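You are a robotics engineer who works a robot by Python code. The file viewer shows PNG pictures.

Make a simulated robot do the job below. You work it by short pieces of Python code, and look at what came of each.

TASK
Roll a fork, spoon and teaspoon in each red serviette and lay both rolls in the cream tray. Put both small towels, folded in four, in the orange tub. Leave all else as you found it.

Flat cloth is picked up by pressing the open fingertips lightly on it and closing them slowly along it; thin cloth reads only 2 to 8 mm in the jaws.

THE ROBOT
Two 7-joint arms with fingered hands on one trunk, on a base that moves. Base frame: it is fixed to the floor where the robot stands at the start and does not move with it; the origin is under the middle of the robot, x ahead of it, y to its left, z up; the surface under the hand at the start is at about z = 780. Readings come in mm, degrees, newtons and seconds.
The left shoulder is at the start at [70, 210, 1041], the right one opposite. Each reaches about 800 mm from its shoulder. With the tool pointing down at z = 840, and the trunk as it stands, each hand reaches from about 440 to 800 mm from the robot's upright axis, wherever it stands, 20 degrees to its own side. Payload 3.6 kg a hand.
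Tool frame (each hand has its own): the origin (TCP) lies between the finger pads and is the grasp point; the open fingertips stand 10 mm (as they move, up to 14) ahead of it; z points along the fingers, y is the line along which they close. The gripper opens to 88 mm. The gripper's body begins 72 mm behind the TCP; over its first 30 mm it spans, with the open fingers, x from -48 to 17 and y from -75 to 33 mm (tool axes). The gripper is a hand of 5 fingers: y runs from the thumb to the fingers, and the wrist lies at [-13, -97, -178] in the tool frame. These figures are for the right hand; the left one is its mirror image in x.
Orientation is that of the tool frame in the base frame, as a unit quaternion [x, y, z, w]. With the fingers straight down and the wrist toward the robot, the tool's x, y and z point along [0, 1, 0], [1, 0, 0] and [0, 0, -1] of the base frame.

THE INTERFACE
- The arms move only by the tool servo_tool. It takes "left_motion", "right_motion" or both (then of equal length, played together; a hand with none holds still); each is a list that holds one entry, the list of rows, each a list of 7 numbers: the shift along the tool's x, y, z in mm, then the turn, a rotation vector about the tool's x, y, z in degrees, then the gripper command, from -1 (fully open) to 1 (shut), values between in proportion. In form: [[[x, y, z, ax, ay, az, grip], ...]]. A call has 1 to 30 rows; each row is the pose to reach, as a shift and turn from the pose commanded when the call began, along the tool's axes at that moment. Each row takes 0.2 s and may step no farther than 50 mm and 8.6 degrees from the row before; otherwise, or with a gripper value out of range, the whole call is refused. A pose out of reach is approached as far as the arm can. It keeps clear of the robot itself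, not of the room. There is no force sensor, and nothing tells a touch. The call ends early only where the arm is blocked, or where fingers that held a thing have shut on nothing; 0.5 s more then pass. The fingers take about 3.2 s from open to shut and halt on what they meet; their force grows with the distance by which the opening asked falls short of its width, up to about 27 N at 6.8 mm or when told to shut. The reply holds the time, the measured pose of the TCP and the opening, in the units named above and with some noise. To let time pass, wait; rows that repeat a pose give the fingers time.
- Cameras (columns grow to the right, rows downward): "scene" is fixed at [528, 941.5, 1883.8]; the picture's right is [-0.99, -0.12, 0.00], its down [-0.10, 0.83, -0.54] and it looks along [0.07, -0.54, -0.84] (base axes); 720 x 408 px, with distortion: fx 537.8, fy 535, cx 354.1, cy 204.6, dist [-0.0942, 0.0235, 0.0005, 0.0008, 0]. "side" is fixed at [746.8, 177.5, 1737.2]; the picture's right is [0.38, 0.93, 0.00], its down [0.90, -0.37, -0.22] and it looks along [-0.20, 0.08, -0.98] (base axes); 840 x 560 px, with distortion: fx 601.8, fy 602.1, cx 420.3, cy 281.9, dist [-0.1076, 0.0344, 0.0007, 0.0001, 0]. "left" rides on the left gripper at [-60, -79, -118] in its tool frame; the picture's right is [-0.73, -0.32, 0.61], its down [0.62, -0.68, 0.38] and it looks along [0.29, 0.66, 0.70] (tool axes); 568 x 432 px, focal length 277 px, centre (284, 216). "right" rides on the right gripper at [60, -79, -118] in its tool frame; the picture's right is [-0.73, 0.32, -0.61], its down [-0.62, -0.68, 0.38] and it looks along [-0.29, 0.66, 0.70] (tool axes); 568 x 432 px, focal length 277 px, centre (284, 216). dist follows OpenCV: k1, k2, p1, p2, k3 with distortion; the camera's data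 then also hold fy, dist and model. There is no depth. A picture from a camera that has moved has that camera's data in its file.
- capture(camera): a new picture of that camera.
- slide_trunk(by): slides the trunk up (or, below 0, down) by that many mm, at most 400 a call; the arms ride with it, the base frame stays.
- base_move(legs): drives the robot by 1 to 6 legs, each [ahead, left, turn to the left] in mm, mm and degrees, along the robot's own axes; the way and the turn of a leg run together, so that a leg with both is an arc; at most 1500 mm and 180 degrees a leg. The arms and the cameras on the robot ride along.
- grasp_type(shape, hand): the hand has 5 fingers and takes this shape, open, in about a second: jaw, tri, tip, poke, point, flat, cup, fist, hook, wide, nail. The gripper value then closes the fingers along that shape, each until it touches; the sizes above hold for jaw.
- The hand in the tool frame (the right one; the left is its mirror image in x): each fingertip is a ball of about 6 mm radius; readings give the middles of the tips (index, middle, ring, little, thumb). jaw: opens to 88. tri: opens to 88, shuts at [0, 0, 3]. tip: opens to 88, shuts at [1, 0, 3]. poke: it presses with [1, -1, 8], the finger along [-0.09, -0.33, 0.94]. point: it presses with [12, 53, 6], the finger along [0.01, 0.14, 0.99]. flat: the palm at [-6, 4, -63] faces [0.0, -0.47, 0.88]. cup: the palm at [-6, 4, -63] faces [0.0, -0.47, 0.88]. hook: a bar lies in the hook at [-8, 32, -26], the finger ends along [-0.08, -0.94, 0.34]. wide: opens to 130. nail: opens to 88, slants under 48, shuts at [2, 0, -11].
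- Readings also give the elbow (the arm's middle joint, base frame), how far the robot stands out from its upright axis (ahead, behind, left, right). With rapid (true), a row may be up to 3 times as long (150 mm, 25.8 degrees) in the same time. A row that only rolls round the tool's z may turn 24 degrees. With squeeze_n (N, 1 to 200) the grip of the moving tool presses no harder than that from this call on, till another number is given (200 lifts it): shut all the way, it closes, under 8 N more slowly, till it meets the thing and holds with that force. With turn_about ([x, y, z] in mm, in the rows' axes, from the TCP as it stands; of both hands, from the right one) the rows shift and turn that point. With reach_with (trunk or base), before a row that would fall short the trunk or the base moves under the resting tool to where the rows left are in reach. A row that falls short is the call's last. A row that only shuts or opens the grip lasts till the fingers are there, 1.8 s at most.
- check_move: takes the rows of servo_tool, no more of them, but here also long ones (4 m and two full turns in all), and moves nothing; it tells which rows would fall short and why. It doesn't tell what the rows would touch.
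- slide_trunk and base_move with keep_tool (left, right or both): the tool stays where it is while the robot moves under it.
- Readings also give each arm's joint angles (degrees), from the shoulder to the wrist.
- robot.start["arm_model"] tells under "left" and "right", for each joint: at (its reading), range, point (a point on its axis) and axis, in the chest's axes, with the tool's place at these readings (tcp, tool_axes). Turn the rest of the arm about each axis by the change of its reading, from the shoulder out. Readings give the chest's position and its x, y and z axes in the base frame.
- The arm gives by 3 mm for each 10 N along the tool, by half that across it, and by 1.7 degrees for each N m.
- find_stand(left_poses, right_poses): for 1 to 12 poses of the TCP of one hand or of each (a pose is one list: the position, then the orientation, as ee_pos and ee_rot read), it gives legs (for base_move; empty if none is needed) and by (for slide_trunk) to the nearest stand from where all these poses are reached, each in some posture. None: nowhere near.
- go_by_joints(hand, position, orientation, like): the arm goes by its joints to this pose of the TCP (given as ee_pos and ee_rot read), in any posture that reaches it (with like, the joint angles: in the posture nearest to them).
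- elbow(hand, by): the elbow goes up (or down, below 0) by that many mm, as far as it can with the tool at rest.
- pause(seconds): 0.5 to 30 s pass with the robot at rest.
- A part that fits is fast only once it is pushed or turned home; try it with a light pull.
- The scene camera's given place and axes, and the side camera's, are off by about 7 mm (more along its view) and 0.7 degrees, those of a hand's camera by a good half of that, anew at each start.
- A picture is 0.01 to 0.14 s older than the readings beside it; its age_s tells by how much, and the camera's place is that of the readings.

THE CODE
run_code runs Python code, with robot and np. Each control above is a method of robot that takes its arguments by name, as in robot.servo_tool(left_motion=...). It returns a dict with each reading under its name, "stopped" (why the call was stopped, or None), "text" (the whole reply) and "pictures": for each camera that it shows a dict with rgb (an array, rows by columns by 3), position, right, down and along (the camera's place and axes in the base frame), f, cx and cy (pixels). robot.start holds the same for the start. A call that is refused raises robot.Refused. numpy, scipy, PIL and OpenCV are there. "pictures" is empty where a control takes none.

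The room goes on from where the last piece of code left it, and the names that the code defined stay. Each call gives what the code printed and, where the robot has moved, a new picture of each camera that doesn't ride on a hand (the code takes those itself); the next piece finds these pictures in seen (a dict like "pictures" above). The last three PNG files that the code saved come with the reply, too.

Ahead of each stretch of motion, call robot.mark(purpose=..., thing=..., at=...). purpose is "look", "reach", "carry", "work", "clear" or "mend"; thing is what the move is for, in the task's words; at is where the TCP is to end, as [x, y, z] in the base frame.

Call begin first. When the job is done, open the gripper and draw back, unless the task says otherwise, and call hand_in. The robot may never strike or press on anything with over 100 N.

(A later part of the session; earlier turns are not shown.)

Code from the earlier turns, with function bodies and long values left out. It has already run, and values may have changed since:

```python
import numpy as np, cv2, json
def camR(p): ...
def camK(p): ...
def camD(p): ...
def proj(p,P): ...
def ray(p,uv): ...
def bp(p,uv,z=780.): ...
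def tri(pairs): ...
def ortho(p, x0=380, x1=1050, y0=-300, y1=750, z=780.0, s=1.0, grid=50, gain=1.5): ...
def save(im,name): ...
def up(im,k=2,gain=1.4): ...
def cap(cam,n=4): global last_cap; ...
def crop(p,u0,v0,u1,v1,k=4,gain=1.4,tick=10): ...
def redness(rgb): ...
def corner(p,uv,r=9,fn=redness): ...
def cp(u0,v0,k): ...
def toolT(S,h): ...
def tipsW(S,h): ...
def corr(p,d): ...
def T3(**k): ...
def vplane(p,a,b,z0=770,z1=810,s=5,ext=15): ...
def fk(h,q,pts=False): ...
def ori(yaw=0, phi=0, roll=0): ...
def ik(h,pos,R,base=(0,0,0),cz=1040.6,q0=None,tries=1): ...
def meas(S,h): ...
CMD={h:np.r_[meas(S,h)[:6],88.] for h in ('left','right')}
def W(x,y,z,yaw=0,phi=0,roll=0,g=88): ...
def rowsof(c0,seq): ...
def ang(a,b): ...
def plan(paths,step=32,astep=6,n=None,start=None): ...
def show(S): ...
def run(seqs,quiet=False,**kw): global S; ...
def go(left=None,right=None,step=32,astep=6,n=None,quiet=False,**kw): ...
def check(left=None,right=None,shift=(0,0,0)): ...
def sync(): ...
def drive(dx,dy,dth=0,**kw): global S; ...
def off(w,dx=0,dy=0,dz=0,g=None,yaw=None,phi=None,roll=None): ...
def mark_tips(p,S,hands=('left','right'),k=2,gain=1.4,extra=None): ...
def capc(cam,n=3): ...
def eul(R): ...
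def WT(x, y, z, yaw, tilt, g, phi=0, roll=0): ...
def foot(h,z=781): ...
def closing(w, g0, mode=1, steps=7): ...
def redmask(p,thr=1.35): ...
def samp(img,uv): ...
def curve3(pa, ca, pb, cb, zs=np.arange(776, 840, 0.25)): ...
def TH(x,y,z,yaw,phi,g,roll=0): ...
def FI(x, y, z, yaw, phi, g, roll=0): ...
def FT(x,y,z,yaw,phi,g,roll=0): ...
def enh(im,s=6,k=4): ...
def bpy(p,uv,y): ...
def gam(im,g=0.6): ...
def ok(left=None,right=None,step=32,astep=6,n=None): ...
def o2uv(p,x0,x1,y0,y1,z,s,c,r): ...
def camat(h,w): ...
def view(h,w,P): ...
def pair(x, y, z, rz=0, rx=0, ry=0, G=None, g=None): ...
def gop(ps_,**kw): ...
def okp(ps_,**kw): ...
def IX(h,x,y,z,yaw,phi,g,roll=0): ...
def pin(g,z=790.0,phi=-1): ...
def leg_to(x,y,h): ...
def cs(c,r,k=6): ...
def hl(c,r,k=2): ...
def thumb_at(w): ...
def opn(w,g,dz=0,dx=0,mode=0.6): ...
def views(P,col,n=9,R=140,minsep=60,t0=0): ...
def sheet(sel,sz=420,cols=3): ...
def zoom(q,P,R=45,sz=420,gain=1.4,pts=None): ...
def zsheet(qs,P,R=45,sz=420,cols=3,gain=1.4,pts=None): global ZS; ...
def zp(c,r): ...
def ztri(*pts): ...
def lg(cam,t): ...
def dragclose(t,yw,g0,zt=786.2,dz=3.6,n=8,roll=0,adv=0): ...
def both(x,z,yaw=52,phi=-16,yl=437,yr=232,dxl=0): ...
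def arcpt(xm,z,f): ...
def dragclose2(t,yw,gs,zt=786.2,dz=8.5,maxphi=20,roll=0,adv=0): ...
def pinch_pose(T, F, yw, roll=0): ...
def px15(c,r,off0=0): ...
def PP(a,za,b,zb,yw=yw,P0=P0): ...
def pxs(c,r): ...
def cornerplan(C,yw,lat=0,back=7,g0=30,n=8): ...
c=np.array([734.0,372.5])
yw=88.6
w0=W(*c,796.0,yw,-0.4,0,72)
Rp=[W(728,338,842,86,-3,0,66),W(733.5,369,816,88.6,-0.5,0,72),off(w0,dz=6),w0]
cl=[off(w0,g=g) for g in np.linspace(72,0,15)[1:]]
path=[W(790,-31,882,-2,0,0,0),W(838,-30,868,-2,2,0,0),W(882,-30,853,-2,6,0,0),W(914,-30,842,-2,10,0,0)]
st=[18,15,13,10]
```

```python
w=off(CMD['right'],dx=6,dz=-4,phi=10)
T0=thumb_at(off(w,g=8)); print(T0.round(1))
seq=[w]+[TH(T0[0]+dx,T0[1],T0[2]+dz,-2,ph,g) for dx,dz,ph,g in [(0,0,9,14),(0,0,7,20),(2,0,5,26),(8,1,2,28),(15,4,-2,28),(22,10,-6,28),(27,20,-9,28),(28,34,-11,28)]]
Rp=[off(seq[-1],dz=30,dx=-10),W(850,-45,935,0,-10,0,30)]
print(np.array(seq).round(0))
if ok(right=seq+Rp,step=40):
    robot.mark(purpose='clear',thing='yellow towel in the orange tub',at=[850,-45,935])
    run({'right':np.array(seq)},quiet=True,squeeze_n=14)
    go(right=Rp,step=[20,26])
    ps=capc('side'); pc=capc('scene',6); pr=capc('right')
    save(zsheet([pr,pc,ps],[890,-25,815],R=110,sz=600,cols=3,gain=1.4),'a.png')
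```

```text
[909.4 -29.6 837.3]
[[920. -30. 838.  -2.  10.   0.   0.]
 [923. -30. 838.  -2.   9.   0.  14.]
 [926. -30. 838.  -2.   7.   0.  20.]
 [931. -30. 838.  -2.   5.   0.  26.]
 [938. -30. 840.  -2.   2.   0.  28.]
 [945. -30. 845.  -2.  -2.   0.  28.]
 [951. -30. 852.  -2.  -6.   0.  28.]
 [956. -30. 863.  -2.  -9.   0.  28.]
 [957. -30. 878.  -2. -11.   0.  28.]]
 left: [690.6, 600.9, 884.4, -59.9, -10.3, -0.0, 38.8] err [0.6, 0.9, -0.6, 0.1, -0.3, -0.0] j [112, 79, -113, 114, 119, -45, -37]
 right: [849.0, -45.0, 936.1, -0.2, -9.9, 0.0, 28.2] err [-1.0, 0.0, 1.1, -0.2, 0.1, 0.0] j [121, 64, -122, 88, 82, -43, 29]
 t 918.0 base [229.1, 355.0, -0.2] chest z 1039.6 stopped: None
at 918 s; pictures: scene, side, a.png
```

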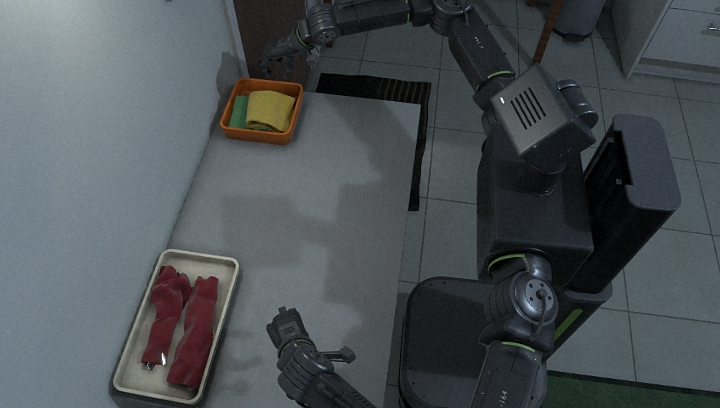

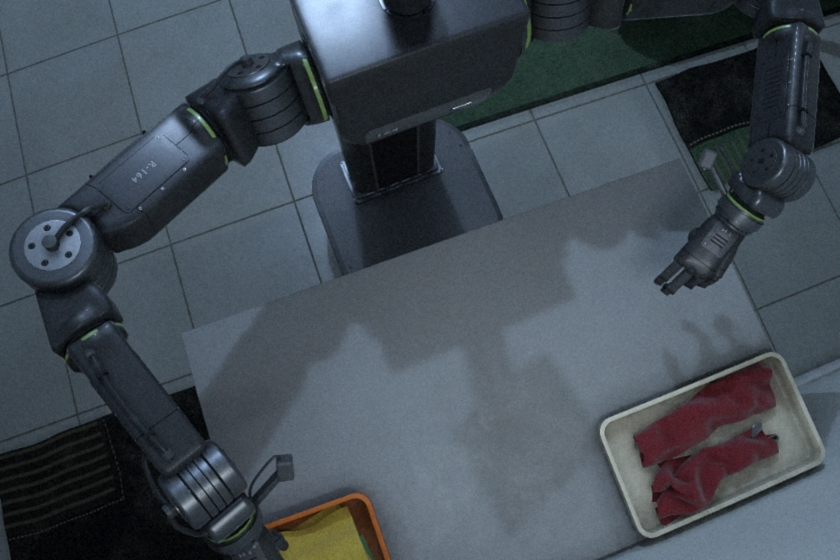

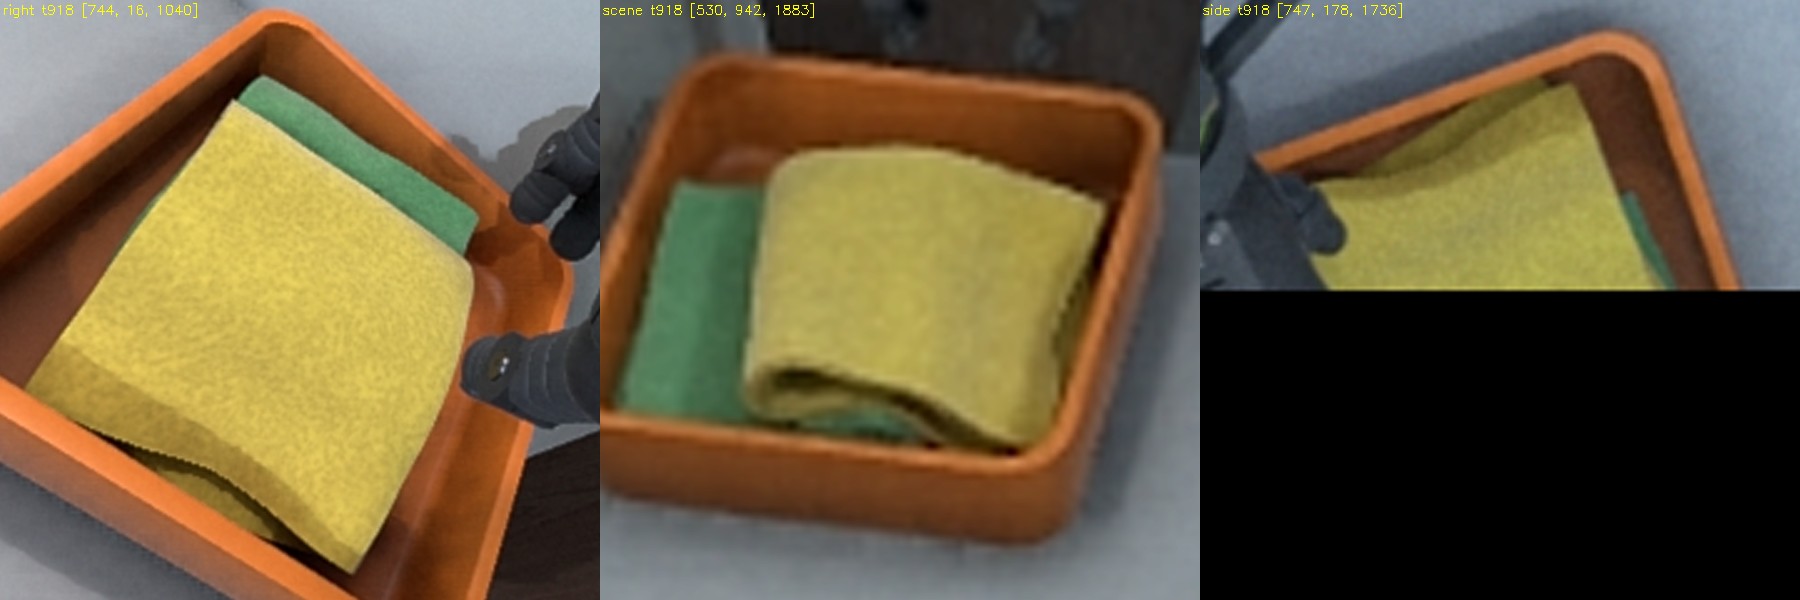

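```python
print('spine +y',ztri((233,103),(750,385)))
print('open end -y',ztri((353,572),(1106,207),(1315,185)))
print('open end +y',ztri((1025,447),(1577,84)))
print('green far',ztri((262,77),(620,402)), ztri((478,212),(678,184)))
p0=robot.start['pictures']
save(np.vstack([np.hstack([up(p0['scene']['rgb'],1.2,1.3),up(pc['rgb'],1.2,1.3)]),]),'a.png')
save(np.hstack([up(p0['side']['rgb'],1,1.3),up(ps['rgb'],1,1.3)]),'b.png')
save(zsheet([pc,ps,capc('left')],[955,590,800],R=170,sz=600,cols=3,gain=1.4),'c.png')
```

```text
spine +y (array([928.9,  38. , 833.6]), array([0.2, 0.2]))
open end -y (array([822.8, -80. , 815.5]), array([5.2, 0.4, 5. ]))
open end +y (array([830.9,  29.4, 802.3]), array([2.8, 2.8]))
green far (array([977.4,  37.9, 812.1]), array([5.5, 5.5])) (array([987.5, -75.9, 814.5]), array([0.3, 0.3]))
at 918 s; pictures: a.png, b.png, c.png
```

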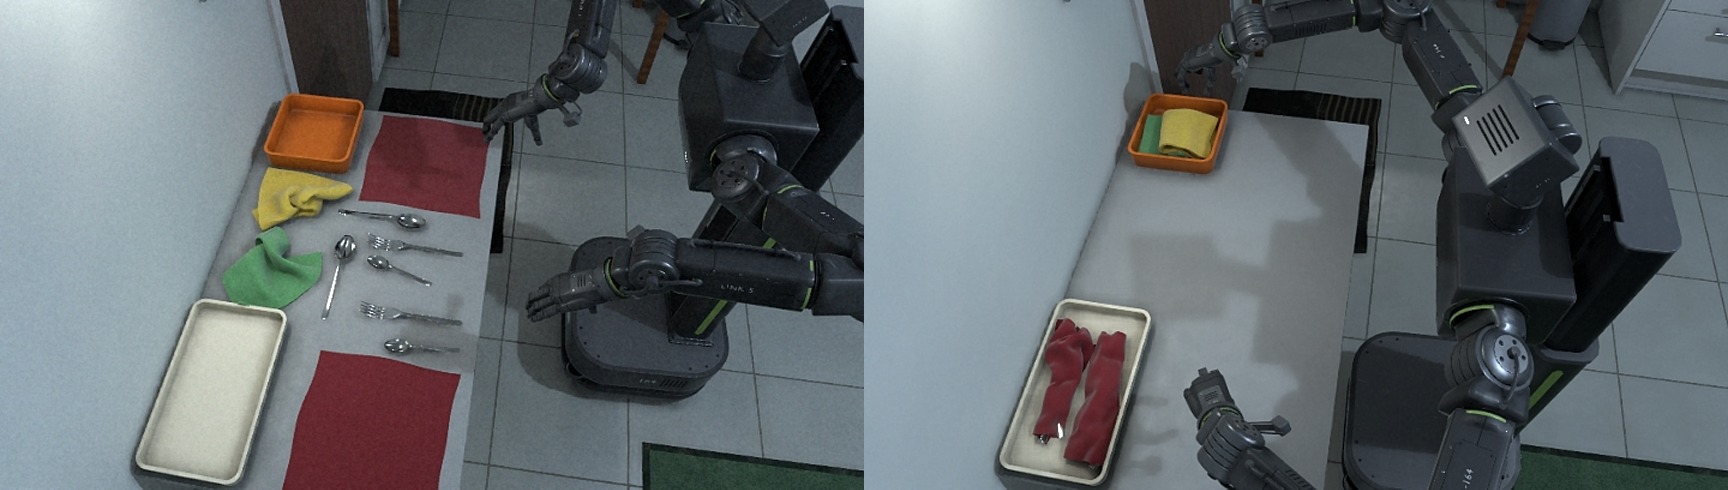

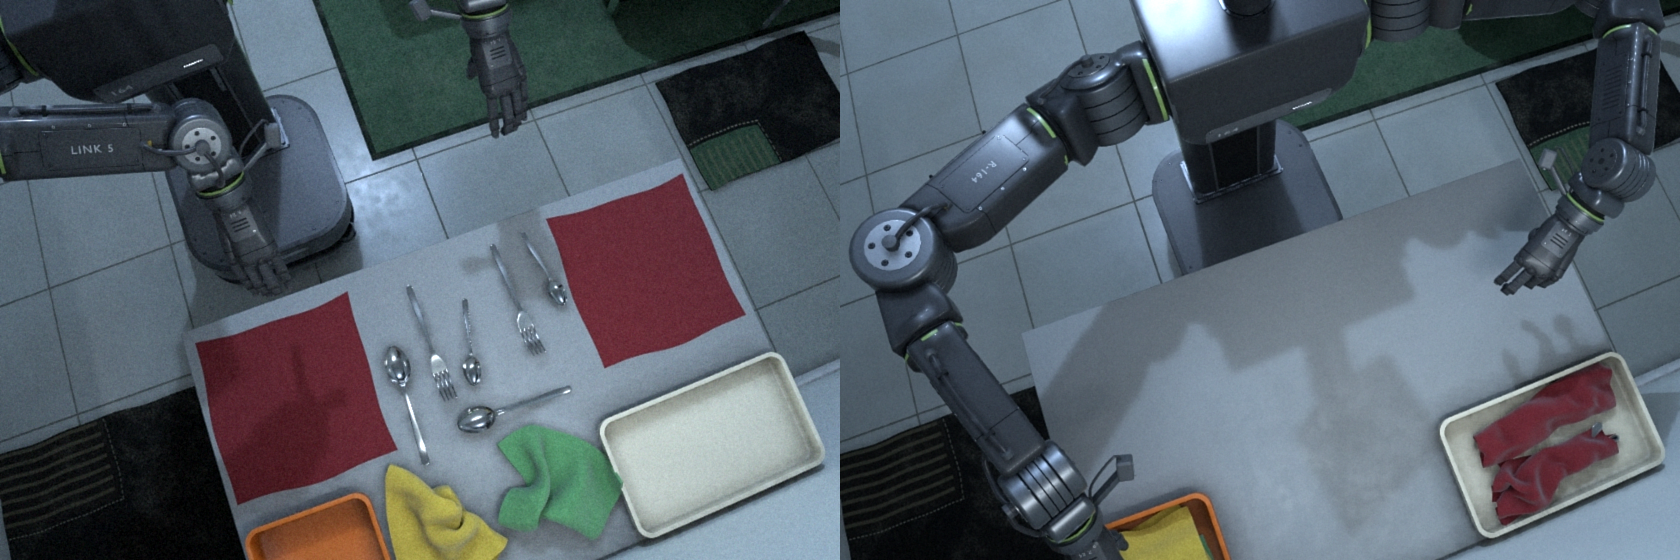

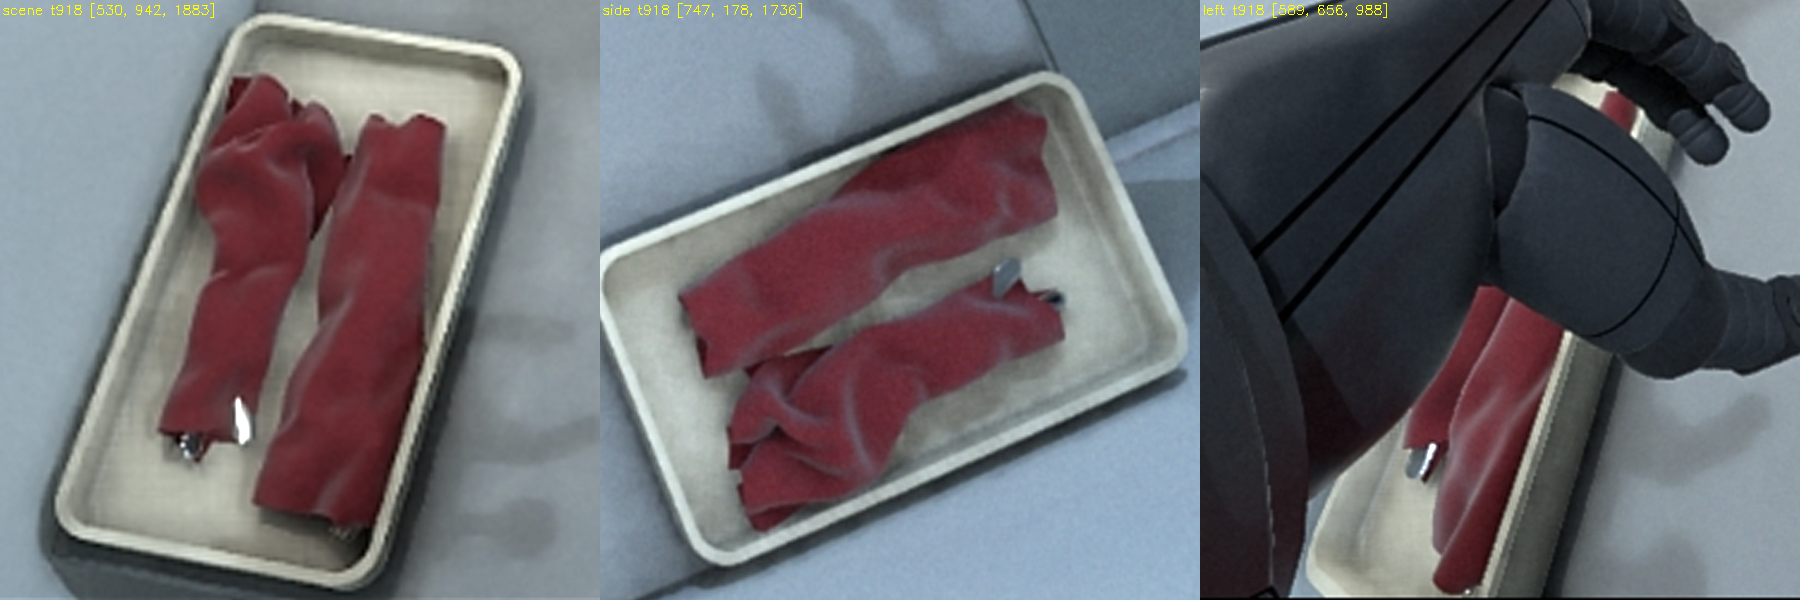

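```python
Rp=[W(770,-35,950,8,-12,0,60),W(680,-20,955,20,-14,0,88)]
Lp=[W(675,605,915,-50,-12,0,66),W(655,610,945,-38,-14,0,88)]
if ok(left=Lp,right=Rp,step=20):
    robot.mark(purpose='clear',thing='both hands, back from the finished work',at=[680,-20,955])
    go(left=Lp,right=Rp,step=16)
    ps=capc('side'); pc=capc('scene',6); pr=capc('right')
    save(np.vstack([zsheet([pr,pc,ps],[890,-25,815],R=110,sz=520,cols=3,gain=1.4),zsheet([capc('left'),pc,ps],[955,590,800],R=170,sz=520,cols=3,gain=1.4)]),'a.png')
```

```text
left: [655.9, 610.8, 944.4, -38.0, -14.1, -0.1, 83.0] err [0.9, 0.8, -0.6, -0.0, -0.1, -0.1] j [119, 92, -106, 131, 95, -49, 3]
 right: [679.4, -19.3, 955.5, 20.1, -14.0, -0.0, 85.2] err [-0.6, 0.7, 0.5, 0.1, -0.0, -0.0] j [129, 98, -112, 121, 90, -56, 5]
 t 921.0 base [229.1, 355.0, -0.1] chest z 1039.6 stopped: None
at 921 s; pictures: scene, side, a.png
```

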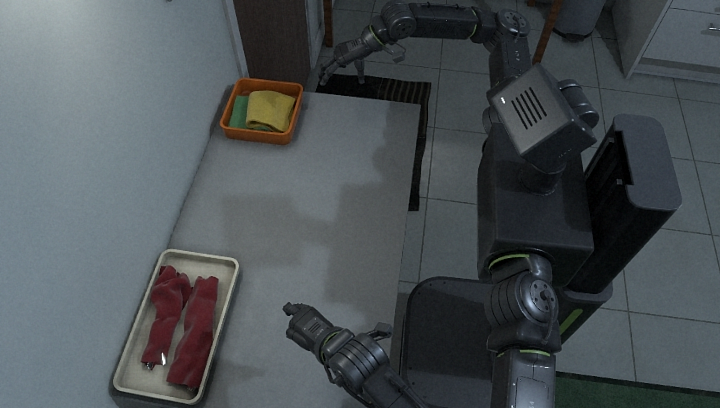

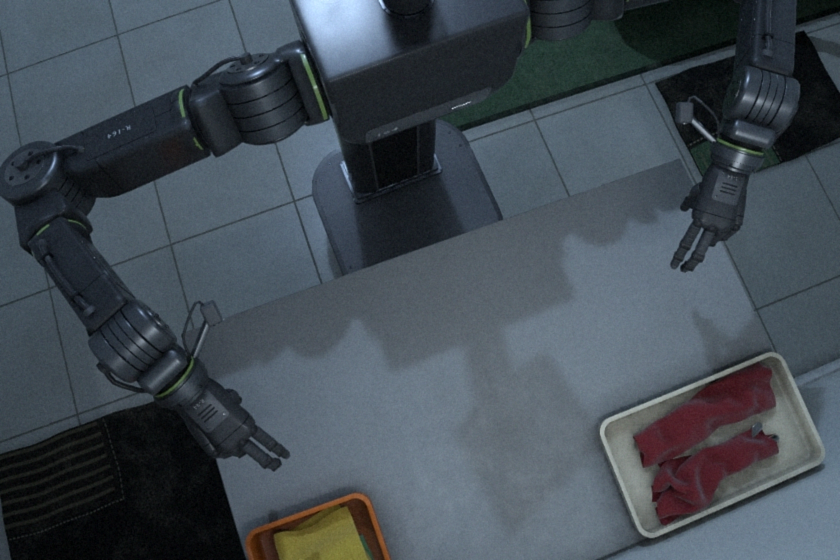

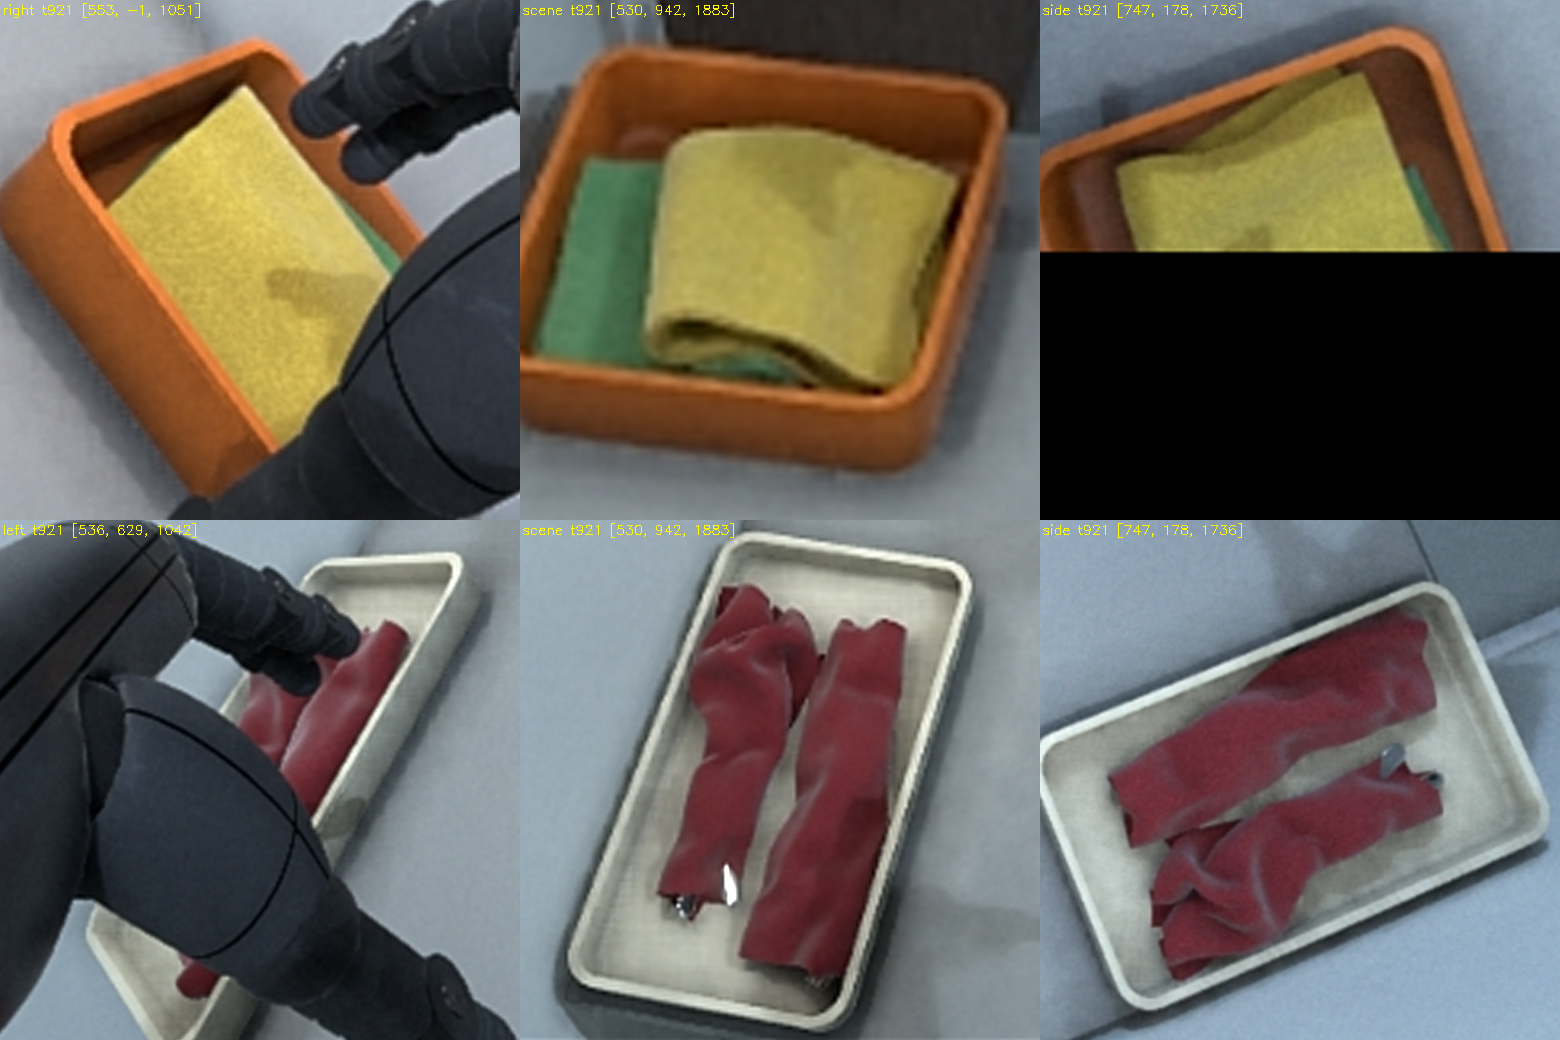

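Request:
hand_in()

```text
Handed in.
```

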